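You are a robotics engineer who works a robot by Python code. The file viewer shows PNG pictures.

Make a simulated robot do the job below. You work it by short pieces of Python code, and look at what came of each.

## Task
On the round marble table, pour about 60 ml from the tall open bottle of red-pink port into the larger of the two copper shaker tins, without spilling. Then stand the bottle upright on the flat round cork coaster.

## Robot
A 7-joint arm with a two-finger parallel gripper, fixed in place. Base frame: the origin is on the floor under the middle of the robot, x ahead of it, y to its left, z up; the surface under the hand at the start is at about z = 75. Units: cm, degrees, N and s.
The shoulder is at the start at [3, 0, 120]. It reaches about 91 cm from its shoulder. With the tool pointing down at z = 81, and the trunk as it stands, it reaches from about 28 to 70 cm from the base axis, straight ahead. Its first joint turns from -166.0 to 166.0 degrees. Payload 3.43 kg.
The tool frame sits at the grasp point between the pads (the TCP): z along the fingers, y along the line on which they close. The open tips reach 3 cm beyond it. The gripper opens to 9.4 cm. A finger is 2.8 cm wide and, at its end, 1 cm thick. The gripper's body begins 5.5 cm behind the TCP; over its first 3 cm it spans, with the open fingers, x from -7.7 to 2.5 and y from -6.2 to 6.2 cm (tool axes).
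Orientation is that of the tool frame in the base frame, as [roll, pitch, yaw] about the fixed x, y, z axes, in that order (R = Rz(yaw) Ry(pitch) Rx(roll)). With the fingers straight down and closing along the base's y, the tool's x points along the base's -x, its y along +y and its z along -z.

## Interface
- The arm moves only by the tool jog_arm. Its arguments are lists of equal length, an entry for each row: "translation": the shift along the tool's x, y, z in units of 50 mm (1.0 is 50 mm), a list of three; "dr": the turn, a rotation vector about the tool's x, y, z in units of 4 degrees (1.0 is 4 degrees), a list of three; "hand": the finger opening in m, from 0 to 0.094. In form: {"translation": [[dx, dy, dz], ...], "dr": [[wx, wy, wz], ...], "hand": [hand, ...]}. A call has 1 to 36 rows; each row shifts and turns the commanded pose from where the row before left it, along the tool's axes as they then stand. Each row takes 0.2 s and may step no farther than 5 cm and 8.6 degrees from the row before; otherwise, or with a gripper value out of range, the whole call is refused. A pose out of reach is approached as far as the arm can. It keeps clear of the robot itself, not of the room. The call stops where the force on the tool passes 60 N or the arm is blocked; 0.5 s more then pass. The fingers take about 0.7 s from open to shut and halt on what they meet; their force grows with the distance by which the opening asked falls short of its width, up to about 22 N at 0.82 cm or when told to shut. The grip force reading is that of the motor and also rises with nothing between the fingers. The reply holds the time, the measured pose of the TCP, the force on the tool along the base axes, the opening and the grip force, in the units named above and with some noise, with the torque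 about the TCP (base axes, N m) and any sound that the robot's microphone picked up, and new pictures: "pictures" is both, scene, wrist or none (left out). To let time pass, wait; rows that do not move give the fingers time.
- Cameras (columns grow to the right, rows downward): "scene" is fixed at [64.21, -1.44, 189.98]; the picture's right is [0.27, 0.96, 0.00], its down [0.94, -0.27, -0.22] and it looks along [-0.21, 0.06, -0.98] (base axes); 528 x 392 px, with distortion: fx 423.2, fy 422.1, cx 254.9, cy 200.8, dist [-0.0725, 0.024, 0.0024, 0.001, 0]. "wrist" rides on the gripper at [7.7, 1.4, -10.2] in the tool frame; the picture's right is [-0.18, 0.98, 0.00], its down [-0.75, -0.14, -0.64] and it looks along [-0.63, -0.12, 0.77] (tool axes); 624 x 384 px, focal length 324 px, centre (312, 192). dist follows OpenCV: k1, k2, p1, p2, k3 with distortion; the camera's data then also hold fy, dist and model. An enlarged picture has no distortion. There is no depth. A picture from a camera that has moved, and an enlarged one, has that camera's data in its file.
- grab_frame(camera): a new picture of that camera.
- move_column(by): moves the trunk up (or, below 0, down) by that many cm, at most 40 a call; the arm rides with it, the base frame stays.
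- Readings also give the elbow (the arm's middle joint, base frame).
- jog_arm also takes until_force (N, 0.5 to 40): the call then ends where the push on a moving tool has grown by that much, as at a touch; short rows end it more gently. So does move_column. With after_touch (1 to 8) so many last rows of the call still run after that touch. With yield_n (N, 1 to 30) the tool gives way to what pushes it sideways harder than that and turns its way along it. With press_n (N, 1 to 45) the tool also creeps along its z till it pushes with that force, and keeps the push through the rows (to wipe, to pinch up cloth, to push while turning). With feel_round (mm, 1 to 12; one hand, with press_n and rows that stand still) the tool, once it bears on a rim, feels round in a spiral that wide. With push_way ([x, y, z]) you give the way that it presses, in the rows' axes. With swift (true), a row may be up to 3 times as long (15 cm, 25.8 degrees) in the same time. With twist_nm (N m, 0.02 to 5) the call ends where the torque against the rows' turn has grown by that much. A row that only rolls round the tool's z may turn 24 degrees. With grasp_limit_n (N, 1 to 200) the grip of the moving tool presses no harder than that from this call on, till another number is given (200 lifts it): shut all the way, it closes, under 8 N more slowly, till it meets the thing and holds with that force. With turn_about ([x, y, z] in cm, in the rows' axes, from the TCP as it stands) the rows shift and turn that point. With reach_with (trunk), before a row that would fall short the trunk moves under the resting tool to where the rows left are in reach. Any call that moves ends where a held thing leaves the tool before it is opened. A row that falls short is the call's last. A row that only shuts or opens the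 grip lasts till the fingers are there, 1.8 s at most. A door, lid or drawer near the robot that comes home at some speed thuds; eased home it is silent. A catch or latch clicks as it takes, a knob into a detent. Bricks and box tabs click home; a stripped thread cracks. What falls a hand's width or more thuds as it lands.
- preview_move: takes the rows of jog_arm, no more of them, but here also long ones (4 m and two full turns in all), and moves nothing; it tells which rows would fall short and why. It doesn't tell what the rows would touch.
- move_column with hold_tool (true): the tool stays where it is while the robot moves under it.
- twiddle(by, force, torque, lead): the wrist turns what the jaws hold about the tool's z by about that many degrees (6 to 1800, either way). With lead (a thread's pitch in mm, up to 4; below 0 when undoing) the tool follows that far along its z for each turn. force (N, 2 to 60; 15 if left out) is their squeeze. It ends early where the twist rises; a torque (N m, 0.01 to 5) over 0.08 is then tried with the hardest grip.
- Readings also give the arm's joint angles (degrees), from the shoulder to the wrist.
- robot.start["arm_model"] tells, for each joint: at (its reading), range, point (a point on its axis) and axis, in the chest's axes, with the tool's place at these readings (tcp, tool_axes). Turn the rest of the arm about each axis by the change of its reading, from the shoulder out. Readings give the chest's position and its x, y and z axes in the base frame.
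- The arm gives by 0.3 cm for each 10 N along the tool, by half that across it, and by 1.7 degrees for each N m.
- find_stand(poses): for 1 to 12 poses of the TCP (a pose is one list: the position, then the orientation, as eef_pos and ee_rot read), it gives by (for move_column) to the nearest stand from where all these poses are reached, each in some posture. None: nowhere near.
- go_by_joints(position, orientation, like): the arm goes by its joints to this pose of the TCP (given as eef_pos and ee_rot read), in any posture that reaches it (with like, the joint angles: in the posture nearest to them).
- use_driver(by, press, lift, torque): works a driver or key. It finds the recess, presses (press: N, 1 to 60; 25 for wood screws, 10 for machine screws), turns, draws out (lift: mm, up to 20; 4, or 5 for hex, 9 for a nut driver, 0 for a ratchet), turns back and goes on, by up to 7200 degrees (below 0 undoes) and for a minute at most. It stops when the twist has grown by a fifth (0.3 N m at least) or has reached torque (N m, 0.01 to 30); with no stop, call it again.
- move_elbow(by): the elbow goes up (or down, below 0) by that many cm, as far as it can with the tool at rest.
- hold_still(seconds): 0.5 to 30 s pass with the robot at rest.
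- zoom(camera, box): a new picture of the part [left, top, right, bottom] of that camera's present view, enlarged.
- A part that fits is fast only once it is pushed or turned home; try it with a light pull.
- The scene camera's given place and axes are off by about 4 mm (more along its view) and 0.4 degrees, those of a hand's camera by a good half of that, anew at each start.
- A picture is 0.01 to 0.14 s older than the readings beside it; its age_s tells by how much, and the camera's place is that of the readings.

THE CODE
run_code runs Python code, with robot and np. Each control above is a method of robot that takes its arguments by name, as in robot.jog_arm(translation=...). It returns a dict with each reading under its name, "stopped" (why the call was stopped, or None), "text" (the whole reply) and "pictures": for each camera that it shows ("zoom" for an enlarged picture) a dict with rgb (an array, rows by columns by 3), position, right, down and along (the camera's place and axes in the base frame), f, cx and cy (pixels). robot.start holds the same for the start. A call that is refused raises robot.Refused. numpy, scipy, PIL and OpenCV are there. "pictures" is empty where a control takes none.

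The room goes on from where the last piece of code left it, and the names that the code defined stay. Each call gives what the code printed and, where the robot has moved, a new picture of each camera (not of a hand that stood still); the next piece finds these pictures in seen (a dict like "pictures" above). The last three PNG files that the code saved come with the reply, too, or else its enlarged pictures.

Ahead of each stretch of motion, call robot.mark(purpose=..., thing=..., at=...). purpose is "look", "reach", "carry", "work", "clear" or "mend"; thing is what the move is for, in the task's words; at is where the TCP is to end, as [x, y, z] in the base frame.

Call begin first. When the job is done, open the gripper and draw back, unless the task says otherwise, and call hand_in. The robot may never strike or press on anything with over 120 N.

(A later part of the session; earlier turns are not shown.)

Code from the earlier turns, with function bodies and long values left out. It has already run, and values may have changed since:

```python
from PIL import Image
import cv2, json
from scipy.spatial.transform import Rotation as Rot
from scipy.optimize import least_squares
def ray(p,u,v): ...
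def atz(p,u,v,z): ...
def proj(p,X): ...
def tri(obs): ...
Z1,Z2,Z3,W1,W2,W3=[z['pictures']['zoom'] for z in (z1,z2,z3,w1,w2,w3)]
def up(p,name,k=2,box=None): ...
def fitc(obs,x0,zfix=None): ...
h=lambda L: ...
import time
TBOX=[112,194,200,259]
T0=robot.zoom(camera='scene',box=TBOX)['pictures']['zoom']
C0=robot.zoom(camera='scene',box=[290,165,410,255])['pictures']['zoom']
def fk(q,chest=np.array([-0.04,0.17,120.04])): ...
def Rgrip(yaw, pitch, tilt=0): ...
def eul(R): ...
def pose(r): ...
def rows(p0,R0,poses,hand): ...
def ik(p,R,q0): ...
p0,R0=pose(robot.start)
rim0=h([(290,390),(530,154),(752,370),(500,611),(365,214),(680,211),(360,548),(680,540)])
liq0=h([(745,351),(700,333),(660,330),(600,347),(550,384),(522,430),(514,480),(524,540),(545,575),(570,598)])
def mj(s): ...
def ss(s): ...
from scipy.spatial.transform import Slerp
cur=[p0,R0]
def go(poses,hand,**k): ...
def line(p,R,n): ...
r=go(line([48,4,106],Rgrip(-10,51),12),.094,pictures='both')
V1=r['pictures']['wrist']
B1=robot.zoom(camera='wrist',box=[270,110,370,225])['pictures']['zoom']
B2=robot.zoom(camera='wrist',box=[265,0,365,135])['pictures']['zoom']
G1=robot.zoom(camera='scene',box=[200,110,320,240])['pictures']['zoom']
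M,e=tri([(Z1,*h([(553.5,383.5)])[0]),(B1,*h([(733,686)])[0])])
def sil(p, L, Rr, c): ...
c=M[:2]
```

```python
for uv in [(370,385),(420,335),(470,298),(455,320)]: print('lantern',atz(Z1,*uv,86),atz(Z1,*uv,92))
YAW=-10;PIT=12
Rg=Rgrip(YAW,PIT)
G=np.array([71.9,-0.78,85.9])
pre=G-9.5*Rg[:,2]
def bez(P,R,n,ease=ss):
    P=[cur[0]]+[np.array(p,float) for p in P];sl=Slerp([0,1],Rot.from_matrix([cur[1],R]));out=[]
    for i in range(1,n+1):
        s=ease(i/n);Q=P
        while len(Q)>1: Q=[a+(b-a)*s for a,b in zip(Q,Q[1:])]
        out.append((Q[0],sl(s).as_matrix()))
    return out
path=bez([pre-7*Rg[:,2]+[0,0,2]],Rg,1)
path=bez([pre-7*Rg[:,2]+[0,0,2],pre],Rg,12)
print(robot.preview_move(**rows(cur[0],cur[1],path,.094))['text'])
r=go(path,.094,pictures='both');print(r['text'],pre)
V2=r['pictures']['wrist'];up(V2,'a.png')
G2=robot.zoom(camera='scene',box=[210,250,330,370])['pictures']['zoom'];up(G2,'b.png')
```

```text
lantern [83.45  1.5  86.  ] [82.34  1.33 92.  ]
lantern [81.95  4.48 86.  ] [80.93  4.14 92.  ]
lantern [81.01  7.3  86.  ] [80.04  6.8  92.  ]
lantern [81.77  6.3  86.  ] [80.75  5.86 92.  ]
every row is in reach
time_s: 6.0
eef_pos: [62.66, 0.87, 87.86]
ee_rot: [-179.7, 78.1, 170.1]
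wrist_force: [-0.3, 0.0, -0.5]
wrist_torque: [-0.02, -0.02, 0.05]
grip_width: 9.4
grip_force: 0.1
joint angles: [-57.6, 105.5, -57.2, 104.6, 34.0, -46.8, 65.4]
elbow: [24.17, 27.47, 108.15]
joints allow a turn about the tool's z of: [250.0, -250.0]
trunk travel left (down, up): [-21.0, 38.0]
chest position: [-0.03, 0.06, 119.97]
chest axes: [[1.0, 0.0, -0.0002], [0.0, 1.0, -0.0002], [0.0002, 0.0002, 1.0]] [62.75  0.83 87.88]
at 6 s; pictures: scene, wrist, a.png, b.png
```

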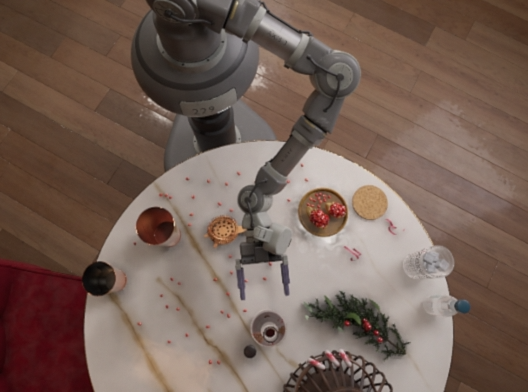

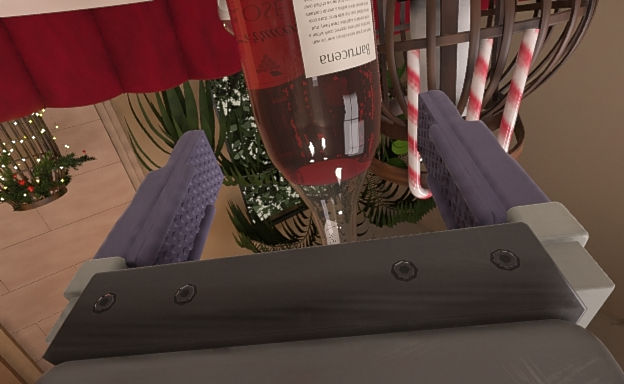

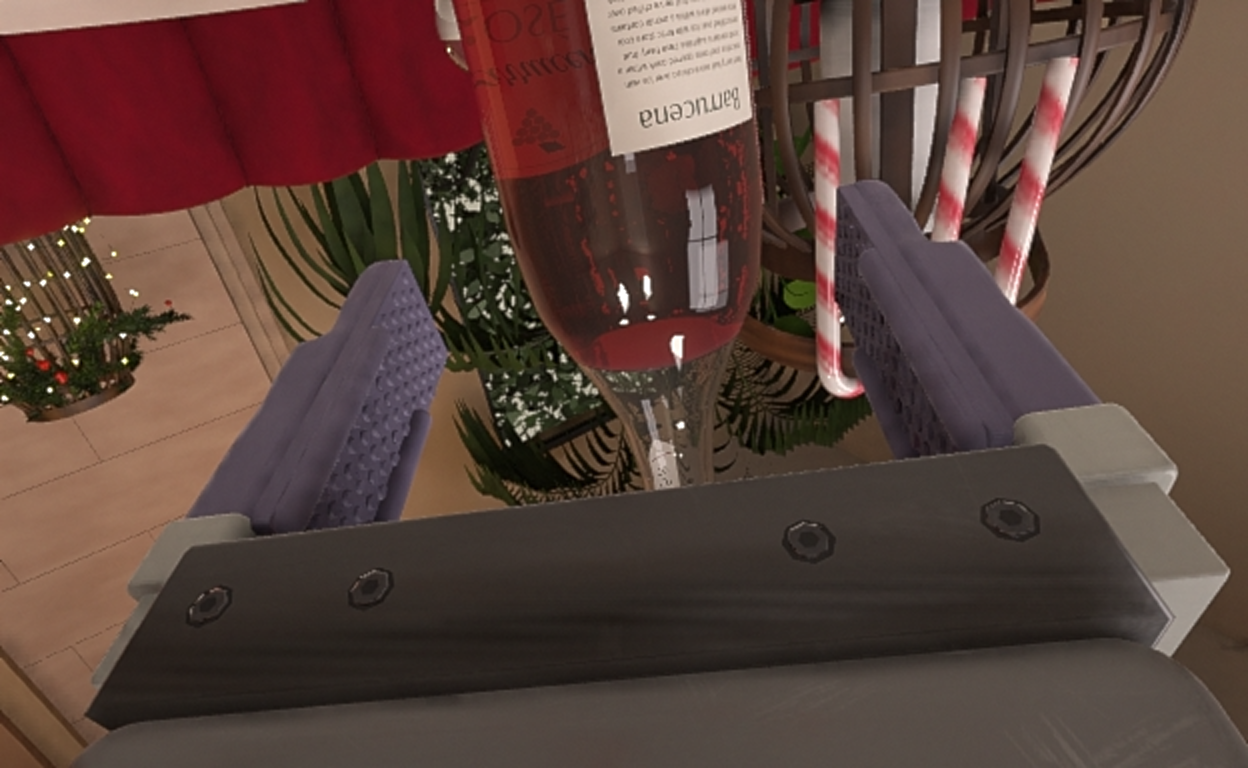

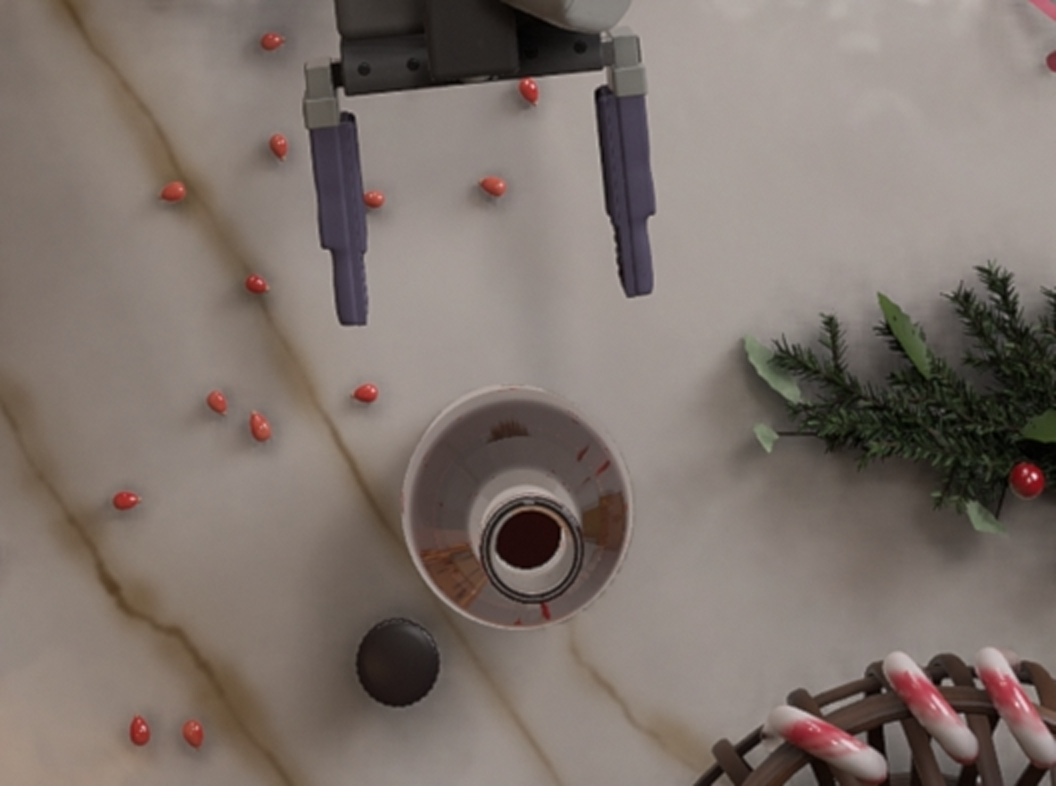

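```python
P,Q=pose(r)
tl=atz(G2,*h([(367,324)])[0],88);tr=atz(G2,*h([(625,296)])[0],88)
print('tips',Q.T@(tl-P),Q.T@(tr-P))
bc,_=fitc([(G2,h([(402,515),(634,510),(518,630),(436,596),(600,596)]))],[72,0,4,88],88);print(bc,Q.T@(np.r_[bc[:2],86]-P))
print(sil(V2,[(453,5),(470,75),(487,145),(505,215),(530,290),(560,345),(600,392),(622,430),(640,485)],[(757,5),(760,75),(762,145),(762,215),(758,285),(742,330),(722,385),(714,430),(713,478)],np.array([72,-.8])))
B3=robot.zoom(camera='wrist',box=[215,0,395,250])['pictures']['zoom'];up(B3,'a.png')
B4=robot.zoom(camera='wrist',box=[260,130,390,215])['pictures']['zoom'];up(B4,'b.png')
```

```text
tips [-0.65 -4.39  2.44] [-0.65  5.08  2.39]
[72.06 -0.43  4.17] [-0.14  0.39  9.66]
[[80.81 -3.88]
 [82.53 -3.92]
 [84.42 -3.96]
 [86.5  -3.98]
 [89.03 -3.81]
 [91.22 -3.3 ]
 [93.43 -2.3 ]
 [95.24 -1.81]
 [97.92 -1.57]
 [82.27  4.35]
 [83.99  4.29]
 [85.89  4.2 ]
 [87.97  4.04]
 [90.28  3.73]
 [91.89  3.05]
 [94.02  2.14]
 [95.94  1.63]
 [98.18  1.34]]
at 6 s; pictures: a.png, b.png
```

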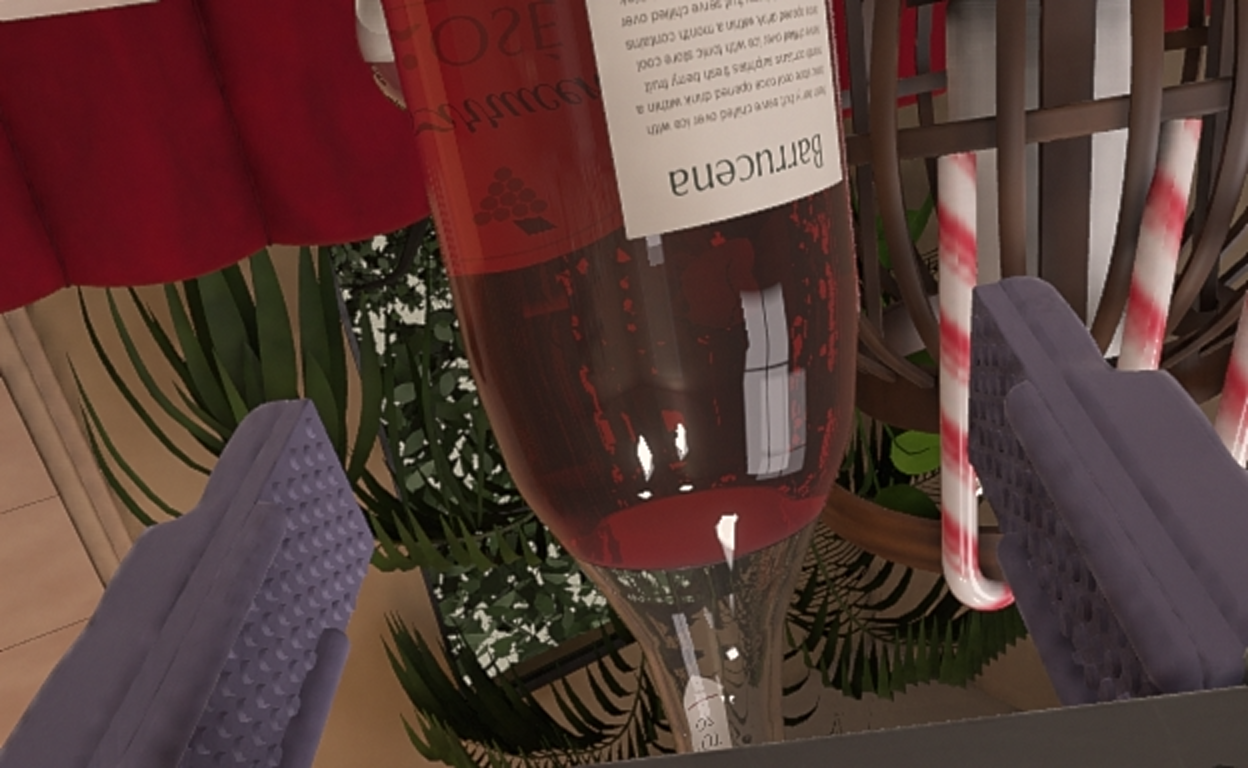

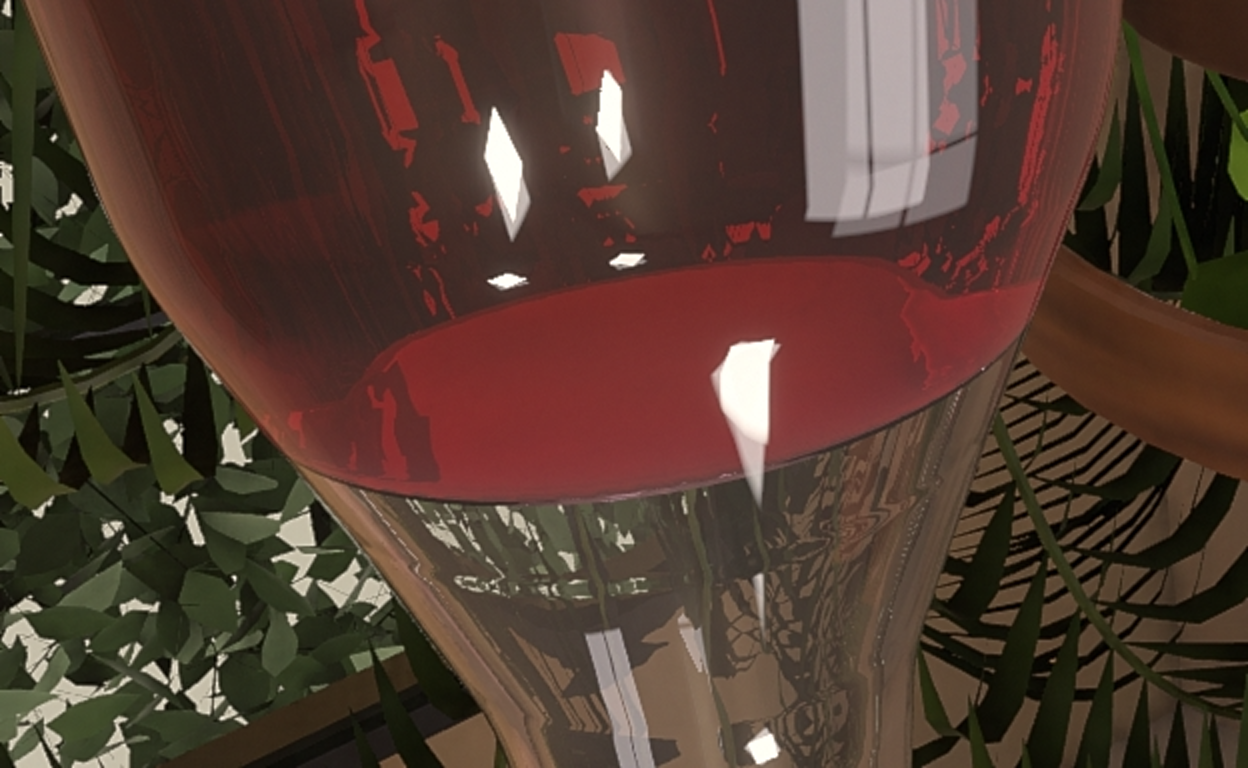

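```python
G=np.array([71.95,-0.73,85.9])
robot.mark(purpose='reach',thing='tall open bottle of port',at=G.tolist())
r=go(line(G,Rg,8),.094,until_force=5,pictures='both');print(r['text'])
V3=r['pictures']['wrist']
G3=robot.zoom(camera='scene',box=[220,280,320,360])['pictures']['zoom'];up(G3,'a.png')
if r['stopped'] is None:
    r=go([(G,Rg)],0.0,pictures='both');print(r['text'])
    V4=r['pictures']['wrist'];rg=r
    G4=robot.zoom(camera='scene',box=[220,280,320,360])['pictures']['zoom'];up(G4,'b.png')
```

```text
time_s: 10.3
eef_pos: [72.01, -0.72, 85.91]
ee_rot: [-179.8, 78.0, 170.1]
wrist_force: [-0.5, 0.1, -0.1]
wrist_torque: [-0.01, 0.02, 0.02]
grip_width: 9.4
grip_force: 0.1
joint angles: [-42.2, 104.2, -57.9, 82.6, 34.3, -40.6, 52.6]
elbow: [30.8, 21.14, 109.14]
joints allow a turn about the tool's z of: [250.0, -250.0]
trunk travel left (down, up): [-21.0, 38.0]
chest position: [-0.01, 0.04, 119.95]
chest axes: [[1.0, 0.0, -0.0004], [0.0, 1.0, 0.0], [0.0004, 0.0, 1.0]]
time_s: 12.1
eef_pos: [71.96, -0.76, 85.86]
ee_rot: [-180.0, 78.0, 169.6]
wrist_force: [-1.7, -1.3, -1.8]
mean force: [-0.6, -0.93, -0.09]
wrist_torque: [-0.1, 0.0, -0.05]
grip_width: 8.66
grip_force: 22.0
joint angles: [-42.2, 104.2, -57.7, 82.7, 34.3, -40.6, 52.6]
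elbow: [30.8, 21.14, 109.14]
joints allow a turn about the tool's z of: [250.0, -250.0]
trunk travel left (down, up): [-21.0, 38.0]
chest position: [0.01, 0.03, 119.95]
chest axes: [[1.0, -0.0001, -0.0005], [0.0001, 1.0, 0.0001], [0.0005, -0.0001, 1.0]]
at 12 s; pictures: scene, wrist, a.png, b.png
```

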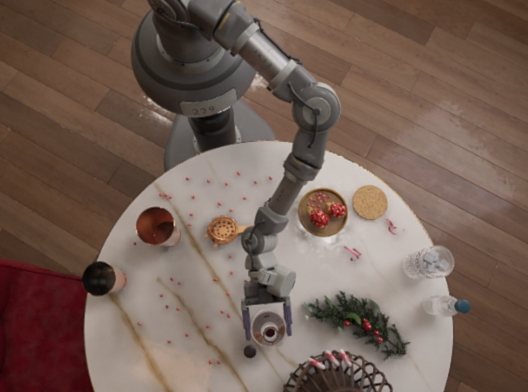

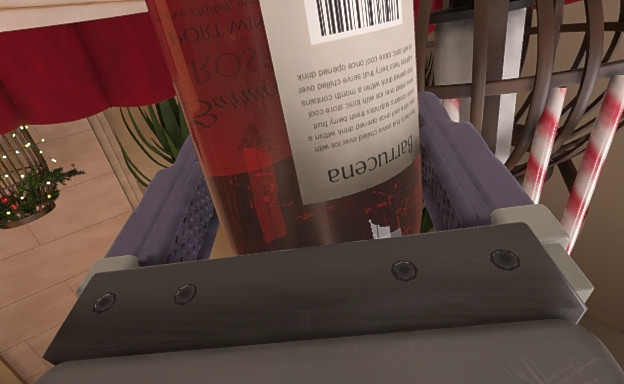

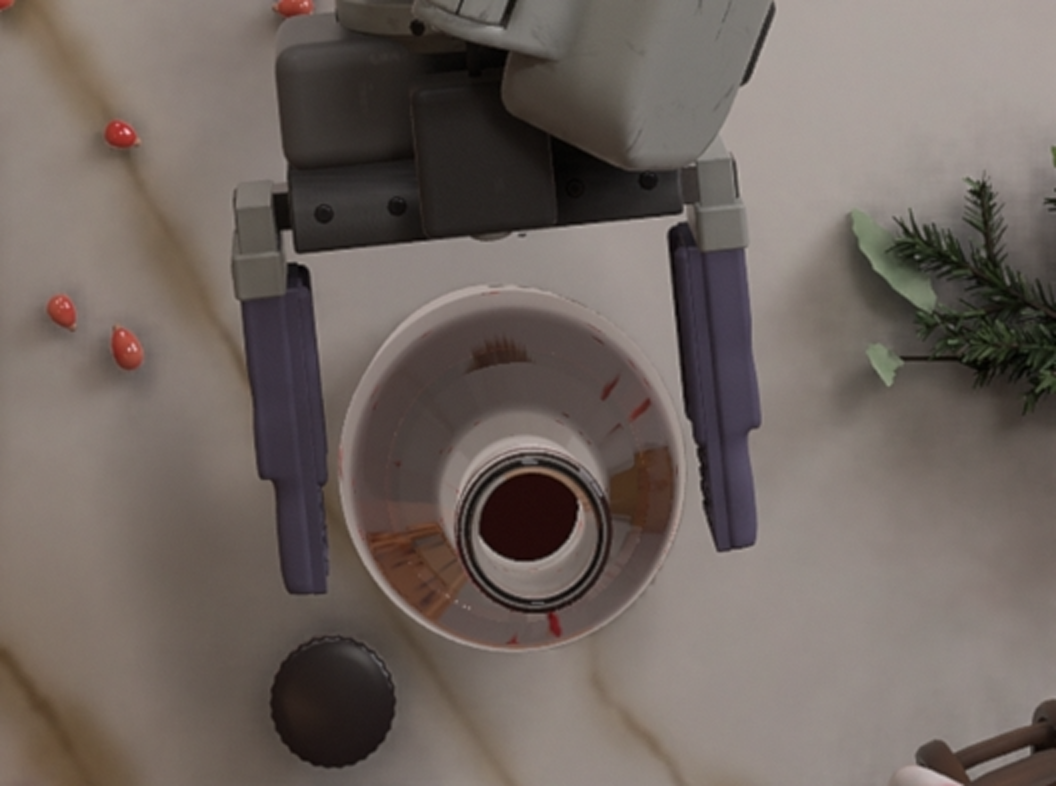

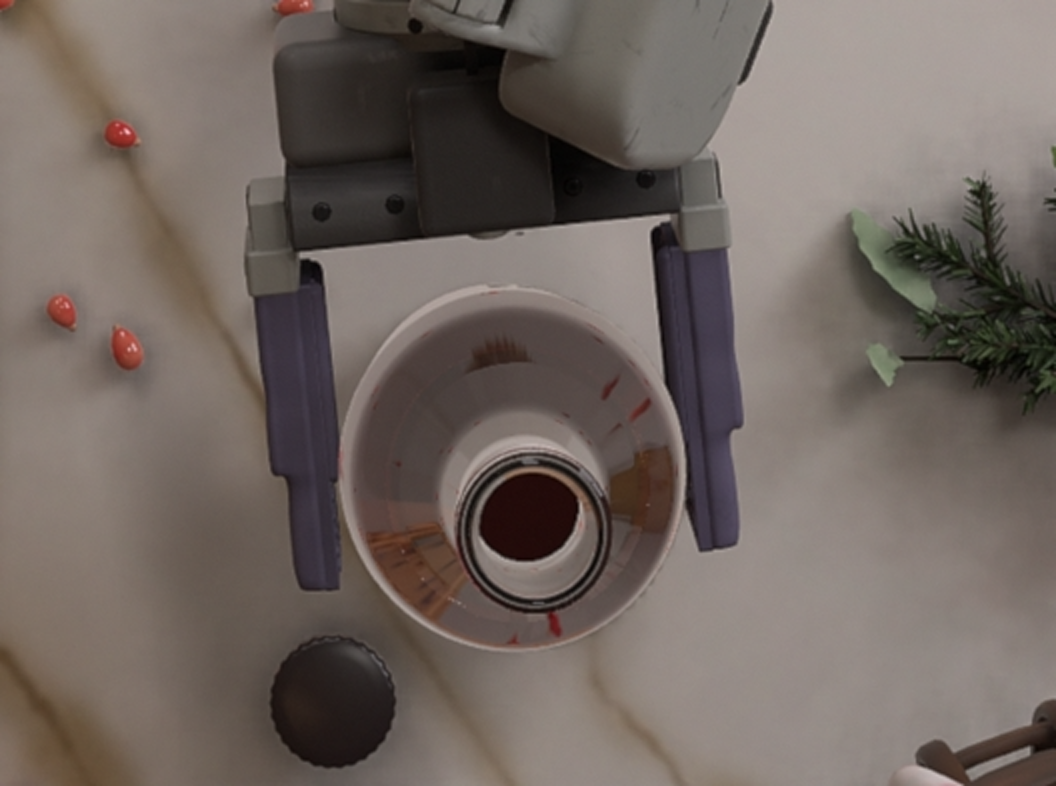

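```python
def intool(p,P,Q):
    d=dict(p);d['position']=Q.T@(p['position']-[-.3,.35,0]-P)
    for k in('right','down','along'):d[k]=Q.T@p[k]
    return d
a=intool(G1,np.array([47.97,3.92,106.]),Rot.from_euler('xyz',[-179.9,38.6,169.9],degrees=True).as_matrix());b=intool(G3,G,Rg)
print('box corner',tri([(a,320,268),(b,322,83)]))
Z=np.array([76.2,87.3,88,89.3,90.5,91.5,92.3,93.3,94.5,96,98,100,104.3]);Ro=np.array([4.12,4.12,4.08,3.92,3.68,3.36,3.05,2.6,2.1,1.74,1.52,1.45,1.43])
zs=np.arange(76.2,104.3,.02);ri=np.interp(zs,Z,Ro)-.3
def vol(level): return (np.pi*ri**2*.02)[zs<level].sum()
def keep(t,head=0):
    t=np.radians(t);c=((104.3-zs)*np.cos(t)-ri[-1]*np.sin(t)+head)/np.sin(t);u=np.clip(c/ri,-1,1)
    return (ri**2*(np.pi/2+np.arcsin(u)+u*np.sqrt(1-u*u))*.02).sum()
lv=h([(330,478),(420,498),(520,504),(620,498),(720,481),(820,453),(920,408),(1000,355)])
for z in (91.5,92,92.5): print(z,fitc([(B4,lv)],[72,-.8,3,z],z),vol(z))
V0=vol(92.2)
for t in range(58,90,2):print(t,round(V0-keep(t),1),round(V0-keep(t,.3),1))
mt=Rg.T@(np.array([72.2,-.75,104.3])-G);ax=Rg.T@np.array([0,0,1.])
lipt=mt+np.array([0,-1.4,0])
TIN=np.array([42.3,-19.75]);RIM=92.7
PY=-45;dd=np.array([np.sin(np.radians(PY)),-np.cos(np.radians(PY))])
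def pourpose(t,back,hgt):
    R=Rgrip(PY,PIT,t);L=np.r_[TIN-back*dd,RIM+hgt];return L-R@lipt,R
def clear(P,R):
    zz=np.linspace(75.4,104.3,60);rr=np.interp(zz,Z,Ro);A=R@ax;e1=R[:,1];e2=np.cross(A,e1);an=np.linspace(0,2*np.pi,36)
    X=(P+R@mt)+(zz-104.3)[:,None,None]*A+rr[:,None,None]*(np.cos(an)[None,:,None]*e1+np.sin(an)[None,:,None]*e2)
    dr=np.maximum(np.hypot(X[...,0]-TIN[0],X[...,1]-TIN[1])-4.55,0);dz=np.maximum(X[...,2]-RIM,0)
    return round(X[...,2].min()-75.4,1),round(np.hypot(dr,dz).min(),1)
for t,bk,hh in[(50,3,6),(60,1.8,3.8),(68,1.5,3),(78,1.5,2.5)]:print(t,pourpose(t,bk,hh)[0],clear(*pourpose(t,bk,hh)))
Pe,Re=pourpose(50,3,6)
N=26;path=[]
ctrl=[G,G+[0,0,7],Pe+[5,2,3.5],Pe]
for i in range(1,N+1):
    s=ss(i/N);Qs=ctrl
    while len(Qs)>1: Qs=[a+(b-a)*s for a,b in zip(Qs,Qs[1:])]
    u=ss(np.clip((i-4)/(N-4),0,1));w=ss(np.clip((i-8)/(N-8),0,1))
    path.append((Qs[0],Rgrip(YAW+(PY-YAW)*u,PIT,50*w)))
print([clear(*p) for p in path])
print(robot.preview_move(**rows(cur[0],cur[1],path+[pourpose(65,1.5,3),pourpose(85,1.5,2.5)],0.))['text'])
```

```text
box corner (array([-7.54,  3.38, -8.1 ]), [0.19, 0.19])
91.5 (array([72.02, -0.77,  3.11]), np.float64(0.01580403699318822)) 676.0888707290214
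92 (array([73.16, -1.05,  3.28]), np.float64(0.016681064692462222)) 689.8494923633884
92.5 (array([74.29, -1.34,  3.46]), np.float64(0.017558093463374114)) 701.8445815342884
58 -80.8 -83.0
60 -80.2 -82.5
62 -79.5 -82.0
64 -78.7 -81.4
66 -77.8 -80.7
68 -76.7 -79.8
70 -75.3 -78.9
72 -73.6 -77.6
74 -65.4 -75.1
76 -45.8 -62.6
78 -13.1 -37.0
80 38.9 5.8
82 113.5 73.2
84 199.2 155.8
86 289.9 245.3
88 381.4 337.5
50 [54.84 -6.86 87.93] (np.float64(2.7), np.float64(3.5))
60 [55.15 -6.55 88.49] (np.float64(4.3), np.float64(1.9))
68 [55.61 -6.08 90.08] (np.float64(7.0), np.float64(1.6))
78 [56.11 -5.58 92.72] (np.float64(11.1), np.float64(1.8))
[(np.float64(0.1), np.float64(26.8)), (np.float64(0.3), np.float64(26.7)), (np.float64(0.7), np.float64(26.7)), (np.float64(1.2), np.float64(26.6)), (np.float64(1.8), np.float64(26.4)), (np.float64(2.4), np.float64(26.1)), (np.float64(3.0), np.float64(25.7)), (np.float64(3.5), np.float64(25.1)), (np.float64(4.0), np.float64(24.3)), (np.float64(4.3), np.float64(23.4)), (np.float64(4.4), np.float64(22.3)), (np.float64(4.5), np.float64(21.0)), (np.float64(4.4), np.float64(19.7)), (np.float64(4.3), np.float64(18.2)), (np.float64(4.1), np.float64(16.7)), (np.float64(3.8), np.float64(15.1)), (np.float64(3.6), np.float64(13.6)), (np.float64(3.4), np.float64(12.1)), (np.float64(3.2), np.float64(10.7)), (np.float64(3.0), np.float64(9.1)), (np.float64(2.9), np.float64(7.6)), (np.float64(2.8), np.float64(6.2)), (np.float64(2.7), np.float64(5.1)), (np.float64(2.7), np.float64(4.2)), (np.float64(2.7), np.float64(3.7)), (np.float64(2.7), np.float64(3.5))]
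every row is in reach
at 12 s; pictures: scene, wrist
```

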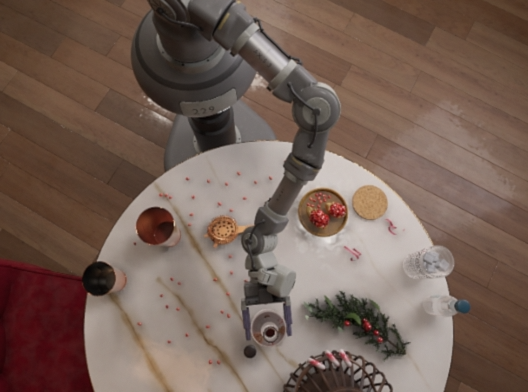

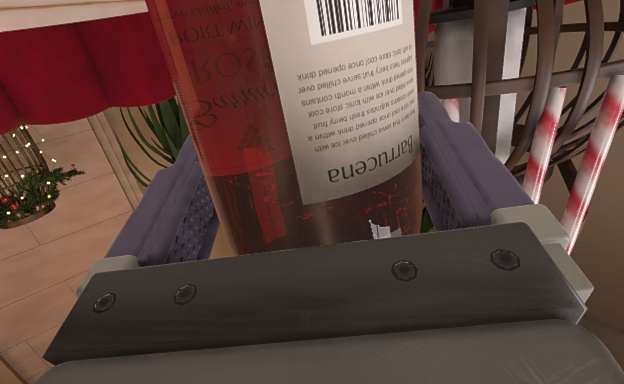

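```python
V0=vol(91.55)
Pe,Re=pourpose(64,1.6,4.2)
robot.mark(purpose='carry',thing='tall open bottle of port',at=Pe.round(1).tolist())
path=bez([G+[0,0,4],G+[-3,-.8,5.5]],Rg,8)
path=[(p,Rgrip(YAW-5*ss(np.clip((i-2)/5,0,1)),PIT)) for i,(p,R) in enumerate(path)]
r=go(path,0.,pictures='both');print(r['text'],cur[0],eul(cur[1]))
V5=r['pictures']['wrist']
def slip(Va,Vb):
    g=lambda V:cv2.cvtColor(V['rgb'],cv2.COLOR_RGB2GRAY)
    pts=np.array([[345,172],[400,155],[325,85],[385,60],[340,20]],np.float32)
    n,st,e=cv2.calcOpticalFlowPyrLK(g(Va),g(Vb),pts,None,winSize=(31,31));return (n-pts).round(1).tolist()
print(slip(V4,V5))
```

```text
time_s: 14.9
eef_pos: [68.82, -1.64, 91.32]
ee_rot: [-179.2, 77.9, 165.9]
wrist_force: [-0.6, -0.3, -11.0]
wrist_torque: [0.01, 0.04, 0.0]
grip_width: 8.66
grip_force: 21.5
joint angles: [-47.4, 97.0, -57.7, 95.7, 31.0, -40.4, 55.6]
elbow: [29.8, 24.42, 113.51]
joints allow a turn about the tool's z of: [250.0, -270.0]
trunk travel left (down, up): [-21.0, 38.0]
chest position: [0.15, -0.02, 120.09]
chest axes: [[1.0, 0.0, -0.0012], [0.0, 1.0, -0.0001], [0.0012, 0.0001, 1.0]] [68.95 -1.53 91.4 ] [180.  78. 165.]
[[0.20000000298023224, 1.0], [0.20000000298023224, 0.8999999761581421], [0.20000000298023224, 1.2000000476837158], [0.20000000298023224, 1.0], [0.20000000298023224, 0.699999988079071]]
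at 15 s; pictures: scene, wrist
```

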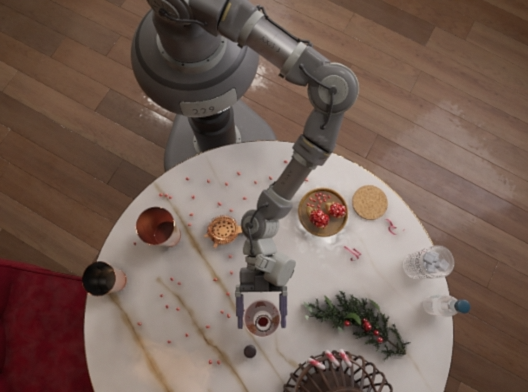

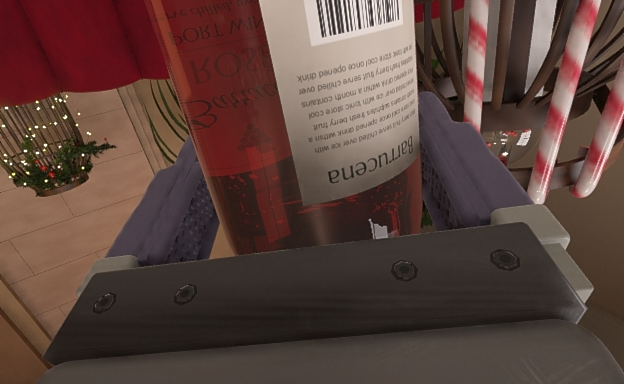

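```python
N=22;path=[]
ctrl=[cur[0],(cur[0]+Pe)/2+[0,0,.8],Pe]
for i in range(1,N+1):
    s=ss(i/N);Qs=ctrl
    while len(Qs)>1: Qs=[a+(b-a)*s for a,b in zip(Qs,Qs[1:])]
    path.append((Qs[0],Rgrip(-15+(PY+15)*s,PIT,64*s)))
print(np.array([clear(*p) for p in path]).min(0))
r=go(path+[path[-1]]*8,0.,pictures='both');print(r['text'],cur[0],eul(cur[1]))
def state(r):
    P,Q=pose(r);A=Q@ax;return dict(tilt=round(float(np.degrees(np.arccos(A[2]))),2),lip=P+Q@lipt,mouth=P+Q@mt)
print(state(r));V6=r['pictures']['wrist'];print(slip(V4,V6))
t=time.time();zz=robot.zoom(camera='scene',box=TBOX);print(time.time()-t,zz.keys())
T1=zz['pictures']['zoom'];up(T1,'a.png')
print(proj(T1,state(r)['mouth']+[-.2,.3,0])*2)
```

```text
[4.6 2.4]
time_s: 20.9
eef_pos: [55.25, -6.37, 90.03]
ee_rot: [96.0, 25.6, 58.4]
wrist_force: [0.0, -0.8, -12.3]
mean force: [-0.04, 0.13, -12.06]
wrist_torque: [-0.11, 0.18, -0.01]
grip_width: 8.66
grip_force: 21.5
joint angles: [-43.8, 86.1, -34.9, 112.3, 59.6, -58.6, 94.7]
elbow: [30.83, 23.56, 119.46]
joints allow a turn about the tool's z of: [180.0, -300.0]
trunk travel left (down, up): [-21.0, 38.0]
chest position: [0.05, -0.04, 119.91]
chest axes: [[1.0, 0.0, -0.001], [0.0, 1.0, 0.0], [0.001, 0.0, 1.0]] [55.38 -6.32 90.07] [95.79 25.39 58.31]
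{'tilt': 63.75, 'lip': array([ 43.34, -18.66,  96.93]), 'mouth': array([ 43.78, -18.22,  98.19])}
[[-17.700000762939453, 31.899999618530273], [-3.200000047683716, 20.600000381469727], [-14.899999618530273, 27.299999237060547], [-4.300000190734863, -4.699999809265137], [-6.099999904632568, -3.0999999046325684]]
0.6855864524841309 dict_keys(['stopped', 'text', '5.91 times; it has an f, cx and cy of its own', 'pictures'])
[[546.98 376.3 ]]
at 21 s; pictures: scene, wrist, a.png
```

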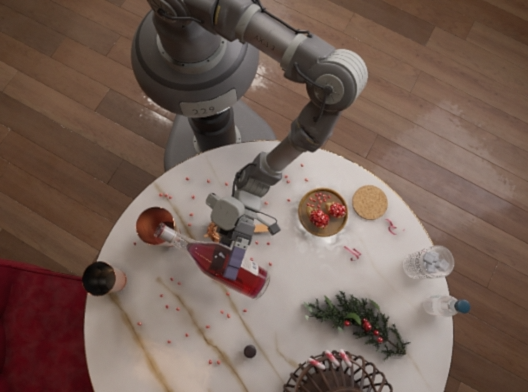

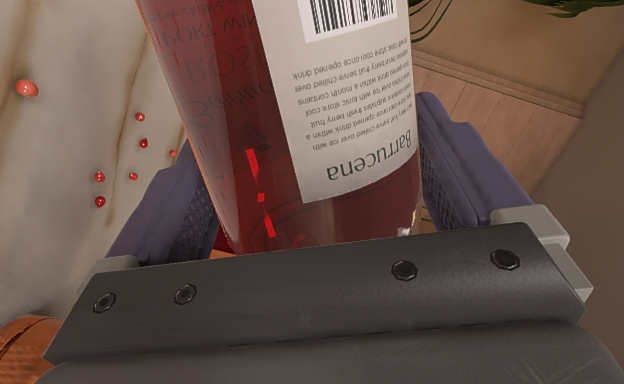

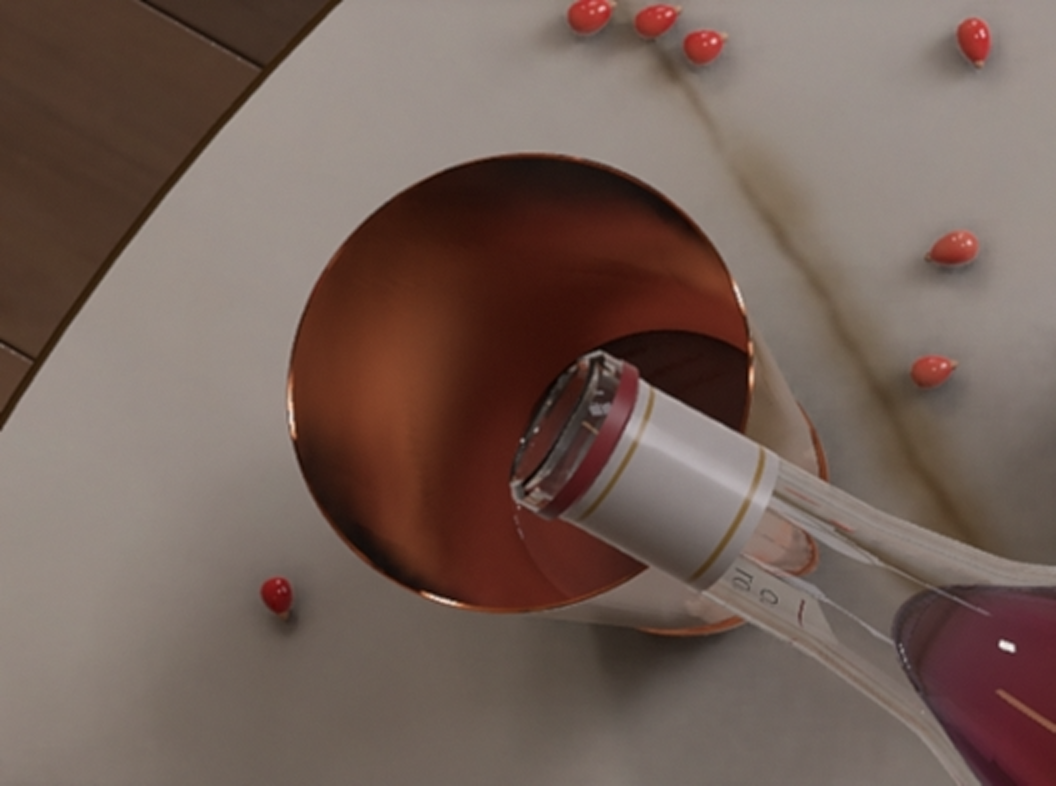

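```python
Pg,Qg=pose(rg)
camT={k:Qg.T@V4[k] for k in('right','down','along')};camT.update(position=Qg.T@(V4['position']-Pg),f=V4['f'],cx=V4['cx'],cy=V4['cy'])
AX=np.array([72.1,-.72])
def oncyl(u,v):
    o,d=ray(V4,u,v);a=d[:2]@d[:2];b=2*(o[:2]-AX)@d[:2];c=(o[:2]-AX)@(o[:2]-AX)-4.14**2
    D=b*b-4*a*c
    return None if D<0 else Qg.T@(o+d*(-b-np.sqrt(D))/(2*a)-Pg)
def hp(V):
    g=V['rgb'][...,1].astype(np.float32);m=cv2.GaussianBlur(g,(0,0),5);return np.clip(128+160*(g-m)/(m+10),0,255).astype(np.uint8)
mask=np.zeros((384,624),np.uint8);cv2.fillPoly(mask,[np.array([[275,14],[404,14],[408,165],[360,188],[308,196]])],255)
F0=cv2.goodFeaturesToTrack(hp(V4),120,.02,7,mask=mask).reshape(-1,2);X0=np.array([oncyl(*f) for f in F0])
mt0=Qg.T@(np.r_[AX,104.3]-Pg);ax0=Qg.T@[0,0,1.];bt0=Qg.T@(np.r_[AX,75.4]-Pg)
def inhand(V):
    n,st,e=cv2.calcOpticalFlowPyrLK(hp(V4),hp(V),F0,None,winSize=(21,21),maxLevel=2)
    ok=st.ravel()>0;b=proj(camT,X0)-F0
    f=lambda q:np.r_[(proj(camT,Rot.from_rotvec(np.radians(q[:3])).apply(X0)+q[3:])-b-n)[ok].ravel()]
    s=least_squares(f,np.zeros(6),loss='cauchy',f_scale=.4);return s.x,np.median(np.abs(s.fun))
print(inhand(V5),inhand(V6))
q,_=inhand(V6);Rq=Rot.from_rotvec(np.radians(q[:3]))
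mt=Rq.apply(mt0)+q[3:];ax=Rq.apply(ax0);lipt=mt+Rq.apply([0,-1.4,0])
print(state(r),proj(T1,state(r)['mouth']+[-.2,.3,0])*2)
W=robot.zoom(camera='scene',box=[125,190,285,310])['pictures']['zoom'];up(W,'a.png')
```

```text
(array([ 0.3 ,  0.36,  0.06,  0.01, -0.02, -0.03]), np.float64(0.055176373601597106)) (array([ 1.24,  1.26, -1.43,  0.11, -0.02,  0.06]), np.float64(0.07127536806626722))
{'tilt': 62.11, 'lip': array([ 43.76, -18.67,  97.4 ]), 'mouth': array([ 44.24, -18.22,  98.64])} [[547.13 396.19]]
at 21 s; pictures: a.png
```

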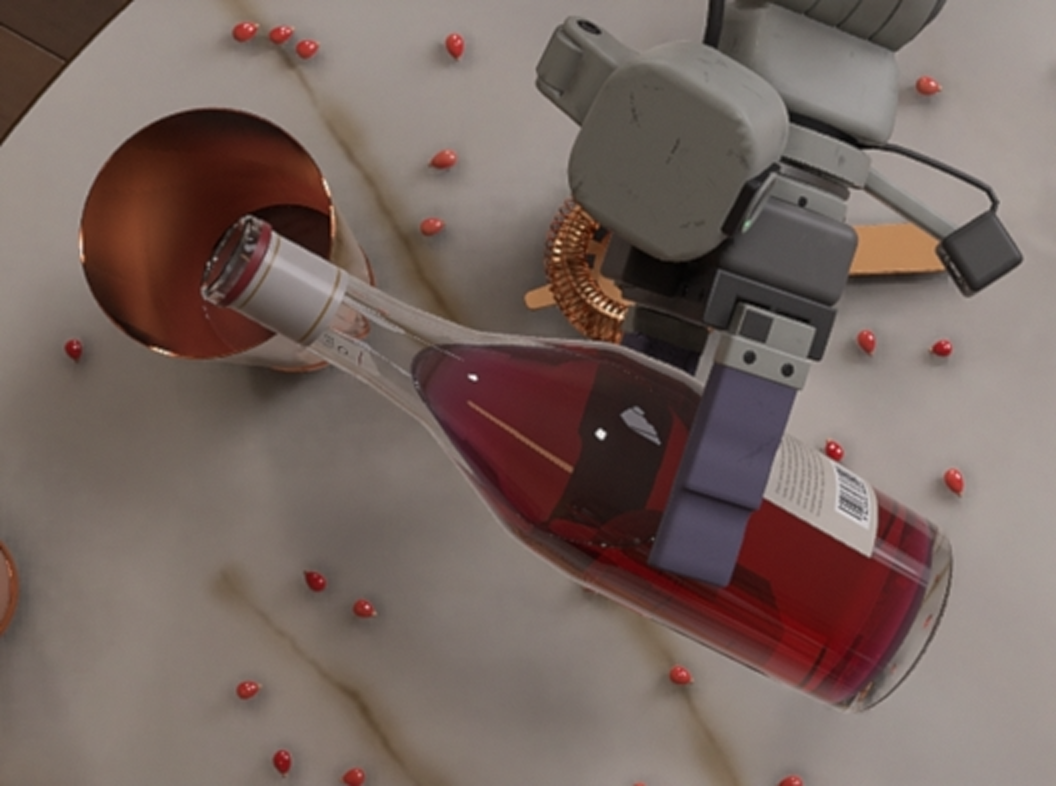

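```python
ms=atz(T1,*h([(555,425)])[0],state(r)['mouth'][2])-[-.05,.34,0]
P,Q=pose(r);corr=Q.T@(ms-state(r)['mouth']);print(ms,corr)
mt=mt+corr;lipt=lipt+corr
from scipy.ndimage import map_coordinates
from scipy.optimize import brentq
TC=np.array([42.17,-19.42]);rt=lambda z:3.33+(z-79)*.0826
def level(T,dbg=False):
    g=cv2.GaussianBlur(T['rgb'][...,0].astype(np.float32),(0,0),.7);an=np.radians(np.arange(90,200,1.));zz=np.arange(78.5,82.5,.02);sc=[]
    for z in zz:
        c=lambda d:proj(T,np.c_[TC[0]+(rt(z)+d)*np.cos(an),TC[1]+(rt(z)+d)*np.sin(an),np.full(len(an),z)])
        o,i=c(.06),c(-.06);m=(o[:,0]>325)&(o[:,0]<364)
        sc.append(np.mean(map_coordinates(g,o[m].T[::-1],order=1)-map_coordinates(g,i[m].T[::-1],order=1)))
    sc=np.array(sc);k=np.argmax(np.abs(sc));return round(float(zz[k]),2),round(float(sc[k]),1)
print(level(T0),level(T1))
Pp,Rp=pourpose(77,1.5,2.5);print(clear(Pp,Rp))
robot.mark(purpose='work',thing='pour about 60 ml of port into the larger copper shaker tin',at=pourpose(82.5,1.5,2.2)[0].round(1).tolist())
path=line(Pp,Rp,10)
r=go(path+[path[-1]]*12,0.,pictures='both');print(r['text']);rpre=r
print(state(r),inhand(r['pictures']['wrist']))
T2=robot.zoom(camera='scene',box=TBOX)['pictures']['zoom'];up(T2,'a.png');print(level(T2))
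Wpre=robot.zoom(camera='scene',box=[125,190,285,310])['pictures']['zoom'];up(Wpre,'b.png')
for t in(62,74,75,76,77,78):
    hd=brentq(lambda x:keep(t,x)-V0,-12,2);tt=np.radians(t)
    c=((104.3-zs)*np.cos(tt)-ri[-1]*np.sin(tt)+hd)/np.sin(tt);print(t,round(hd,2),'front',round(104.3-zs[c>-ri].max(),2),'bubble',round(104.3-zs[c<ri].min(),2))
```

```text
[ 44.64 -18.25  98.64] [0.16 0.12 0.35]
(79.04, 45.8) (79.04, 46.2)
(np.float64(9.8), np.float64(1.6))
time_s: 25.4
eef_pos: [55.41, -5.63, 91.69]
ee_rot: [93.1, 12.8, 57.3]
wrist_force: [-0.1, -0.6, -11.8]
mean force: [0.08, 0.08, -11.78]
wrist_torque: [-0.07, 0.21, -0.01]
grip_width: 8.66
grip_force: 21.2
joint angles: [-43.5, 84.1, -33.8, 113.4, 59.9, -62.4, 106.0]
elbow: [30.7, 23.76, 120.68]
joints allow a turn about the tool's z of: [170.0, -310.0]
trunk travel left (down, up): [-21.0, 38.0]
chest position: [0.09, -0.08, 120.03]
chest axes: [[1.0, 0.0, -0.001], [0.0, 1.0, 0.0], [0.001, 0.0, 1.0]]
{'tilt': 75.2, 'lip': array([ 43.43, -18.82,  95.12]), 'mouth': array([ 43.7 , -18.59,  96.47])} (array([ 1.22,  1.28, -1.44,  0.11, -0.02,  0.06]), np.float64(0.06907227791560899))
(79.04, 45.3)
62 -4.29 front 8.48 bubble 18.44
74 -1.37 front 4.86 bubble 22.24
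75 -1.12 front 4.26 bubble 22.78
76 -0.86 front 3.5 bubble 23.4
77 -0.6 front 2.62 bubble 24.1
78 -0.34 front 1.62 bubble 24.92
at 25 s; pictures: scene, wrist, a.png, b.png
```

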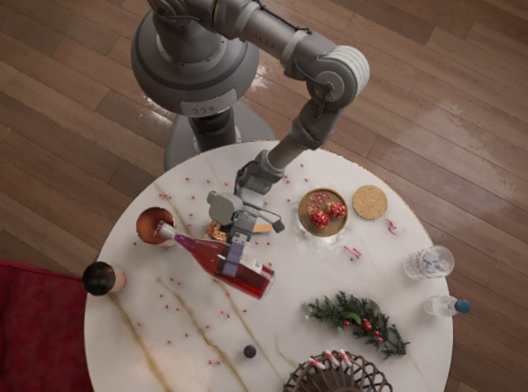

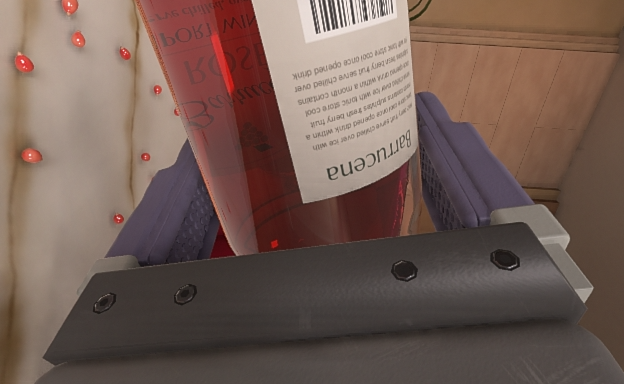

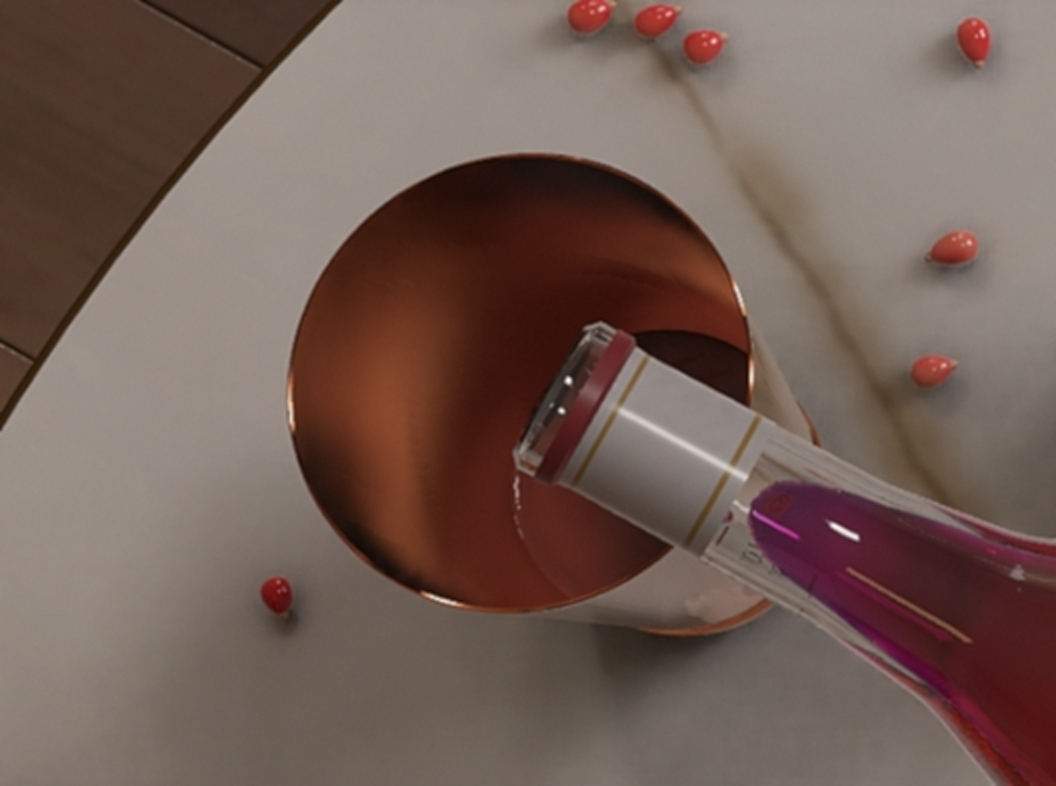

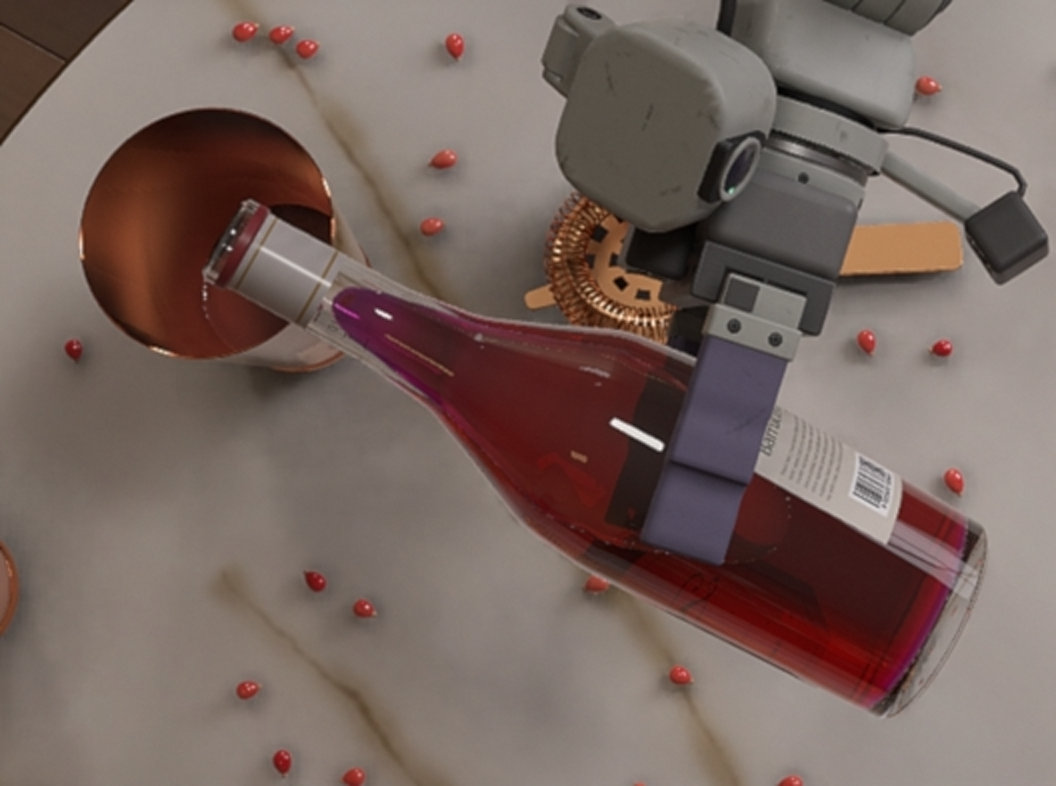

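```python
L0=79.04
def dV(z): return np.pi*(z-L0)*(rt(z)**2+rt(z)*rt(L0)+rt(L0)**2)/3
log=[];frames=[]
pp=lambda t:pourpose(t,1.5,2.5-.4*np.clip((t-77)/4,0,1))
def meas(r,t):
    T=robot.zoom(camera='scene',box=TBOX)['pictures']['zoom'];z,c=level(T);frames.append(T)
    log.append((r['time_s'],round(t,2),state(r)['tilt'],z,c,round(dV(z),1)));print(log[-1]);return dV(z),c
tc=81.0
r=go([pp(77+4*ss(i/6)) for i in range(1,7)],0.);V,c=meas(r,tc)
why='loops';wait=0;onset=None
for k in range(30):
    rate=0 if len(log)<2 else max(0,(log[-1][5]-log[-2][5])/(log[-1][0]-log[-2][0]))
    dt=1.0 if len(log)<2 else log[-1][0]-log[-2][0]
    if r['stopped']: why='stopped';break
    if abs(c)<12 or V<-4 or (len(log)>1 and log[-1][5]<log[-2][5]-5): why='unsure';break
    if V>2 and onset is None: onset=tc
    if onset is None and tc>=83.3: why='no flow seen';break
    if V+rate*(0.8+dt)>=60:
        wait=int(np.clip(round(((60-V)/max(rate,1)-.8)/.2),0,5));why='done';break
    want=7 if V<42 else 3.5
    step=0.4 if rate<want*.5 else (0.2 if rate<want else 0)
    if onset is not None and tc+step>onset+2.8: step=0
    r=go([pp(tc+step/2),pp(tc+step)],0.);tc+=step;V,c=meas(r,tc)
print(why,wait)
r=go([pp(tc)]*wait+[pp(tc-2),pp(tc-4.5),pp(77)]+[pp(77)]*5,0.,pictures='both');print(r['text']);V,c=meas(r,77)
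up(frames[-1],'a.png')
sel=frames[-12:];sel=[f['rgb'][60:330,130:460] for f in sel];sel+=[np.zeros_like(sel[0])]*(12-len(sel))
Image.fromarray(np.vstack([np.hstack(sel[i:i+4]) for i in(0,4,8)])).save('b.png')
Wpost=robot.zoom(camera='scene',box=[125,190,285,310])['pictures']['zoom'];up(Wpost,'c.png')
```

```text
(27.1, 81.0, 79.14, 79.04, 45.0, 0.0)
(27.7, 81.4, 79.45, 78.88, 38.7, -5.6)
unsure 0
time_s: 29.3
eef_pos: [55.29, -5.58, 91.9]
ee_rot: [93.1, 12.8, 57.3]
wrist_force: [0.5, 0.3, -12.2]
mean force: [0.11, -0.04, -11.73]
wrist_torque: [-0.02, 0.21, -0.02]
grip_width: 8.66
grip_force: 21.7
joint angles: [-43.4, 83.9, -33.6, 113.7, 59.8, -62.6, 106.0]
elbow: [31.09, 23.52, 120.8]
joints allow a turn about the tool's z of: [170.0, -310.0]
trunk travel left (down, up): [-21.0, 38.0]
chest position: [0.09, -0.08, 120.03]
chest axes: [[1.0, 0.0, -0.001], [0.0, 1.0, 0.0], [0.001, 0.0, 1.0]]
(29.3, 77, 75.2, 78.7, 37.2, -11.8)
at 30 s; pictures: scene, wrist, a.png, b.png, c.png
```

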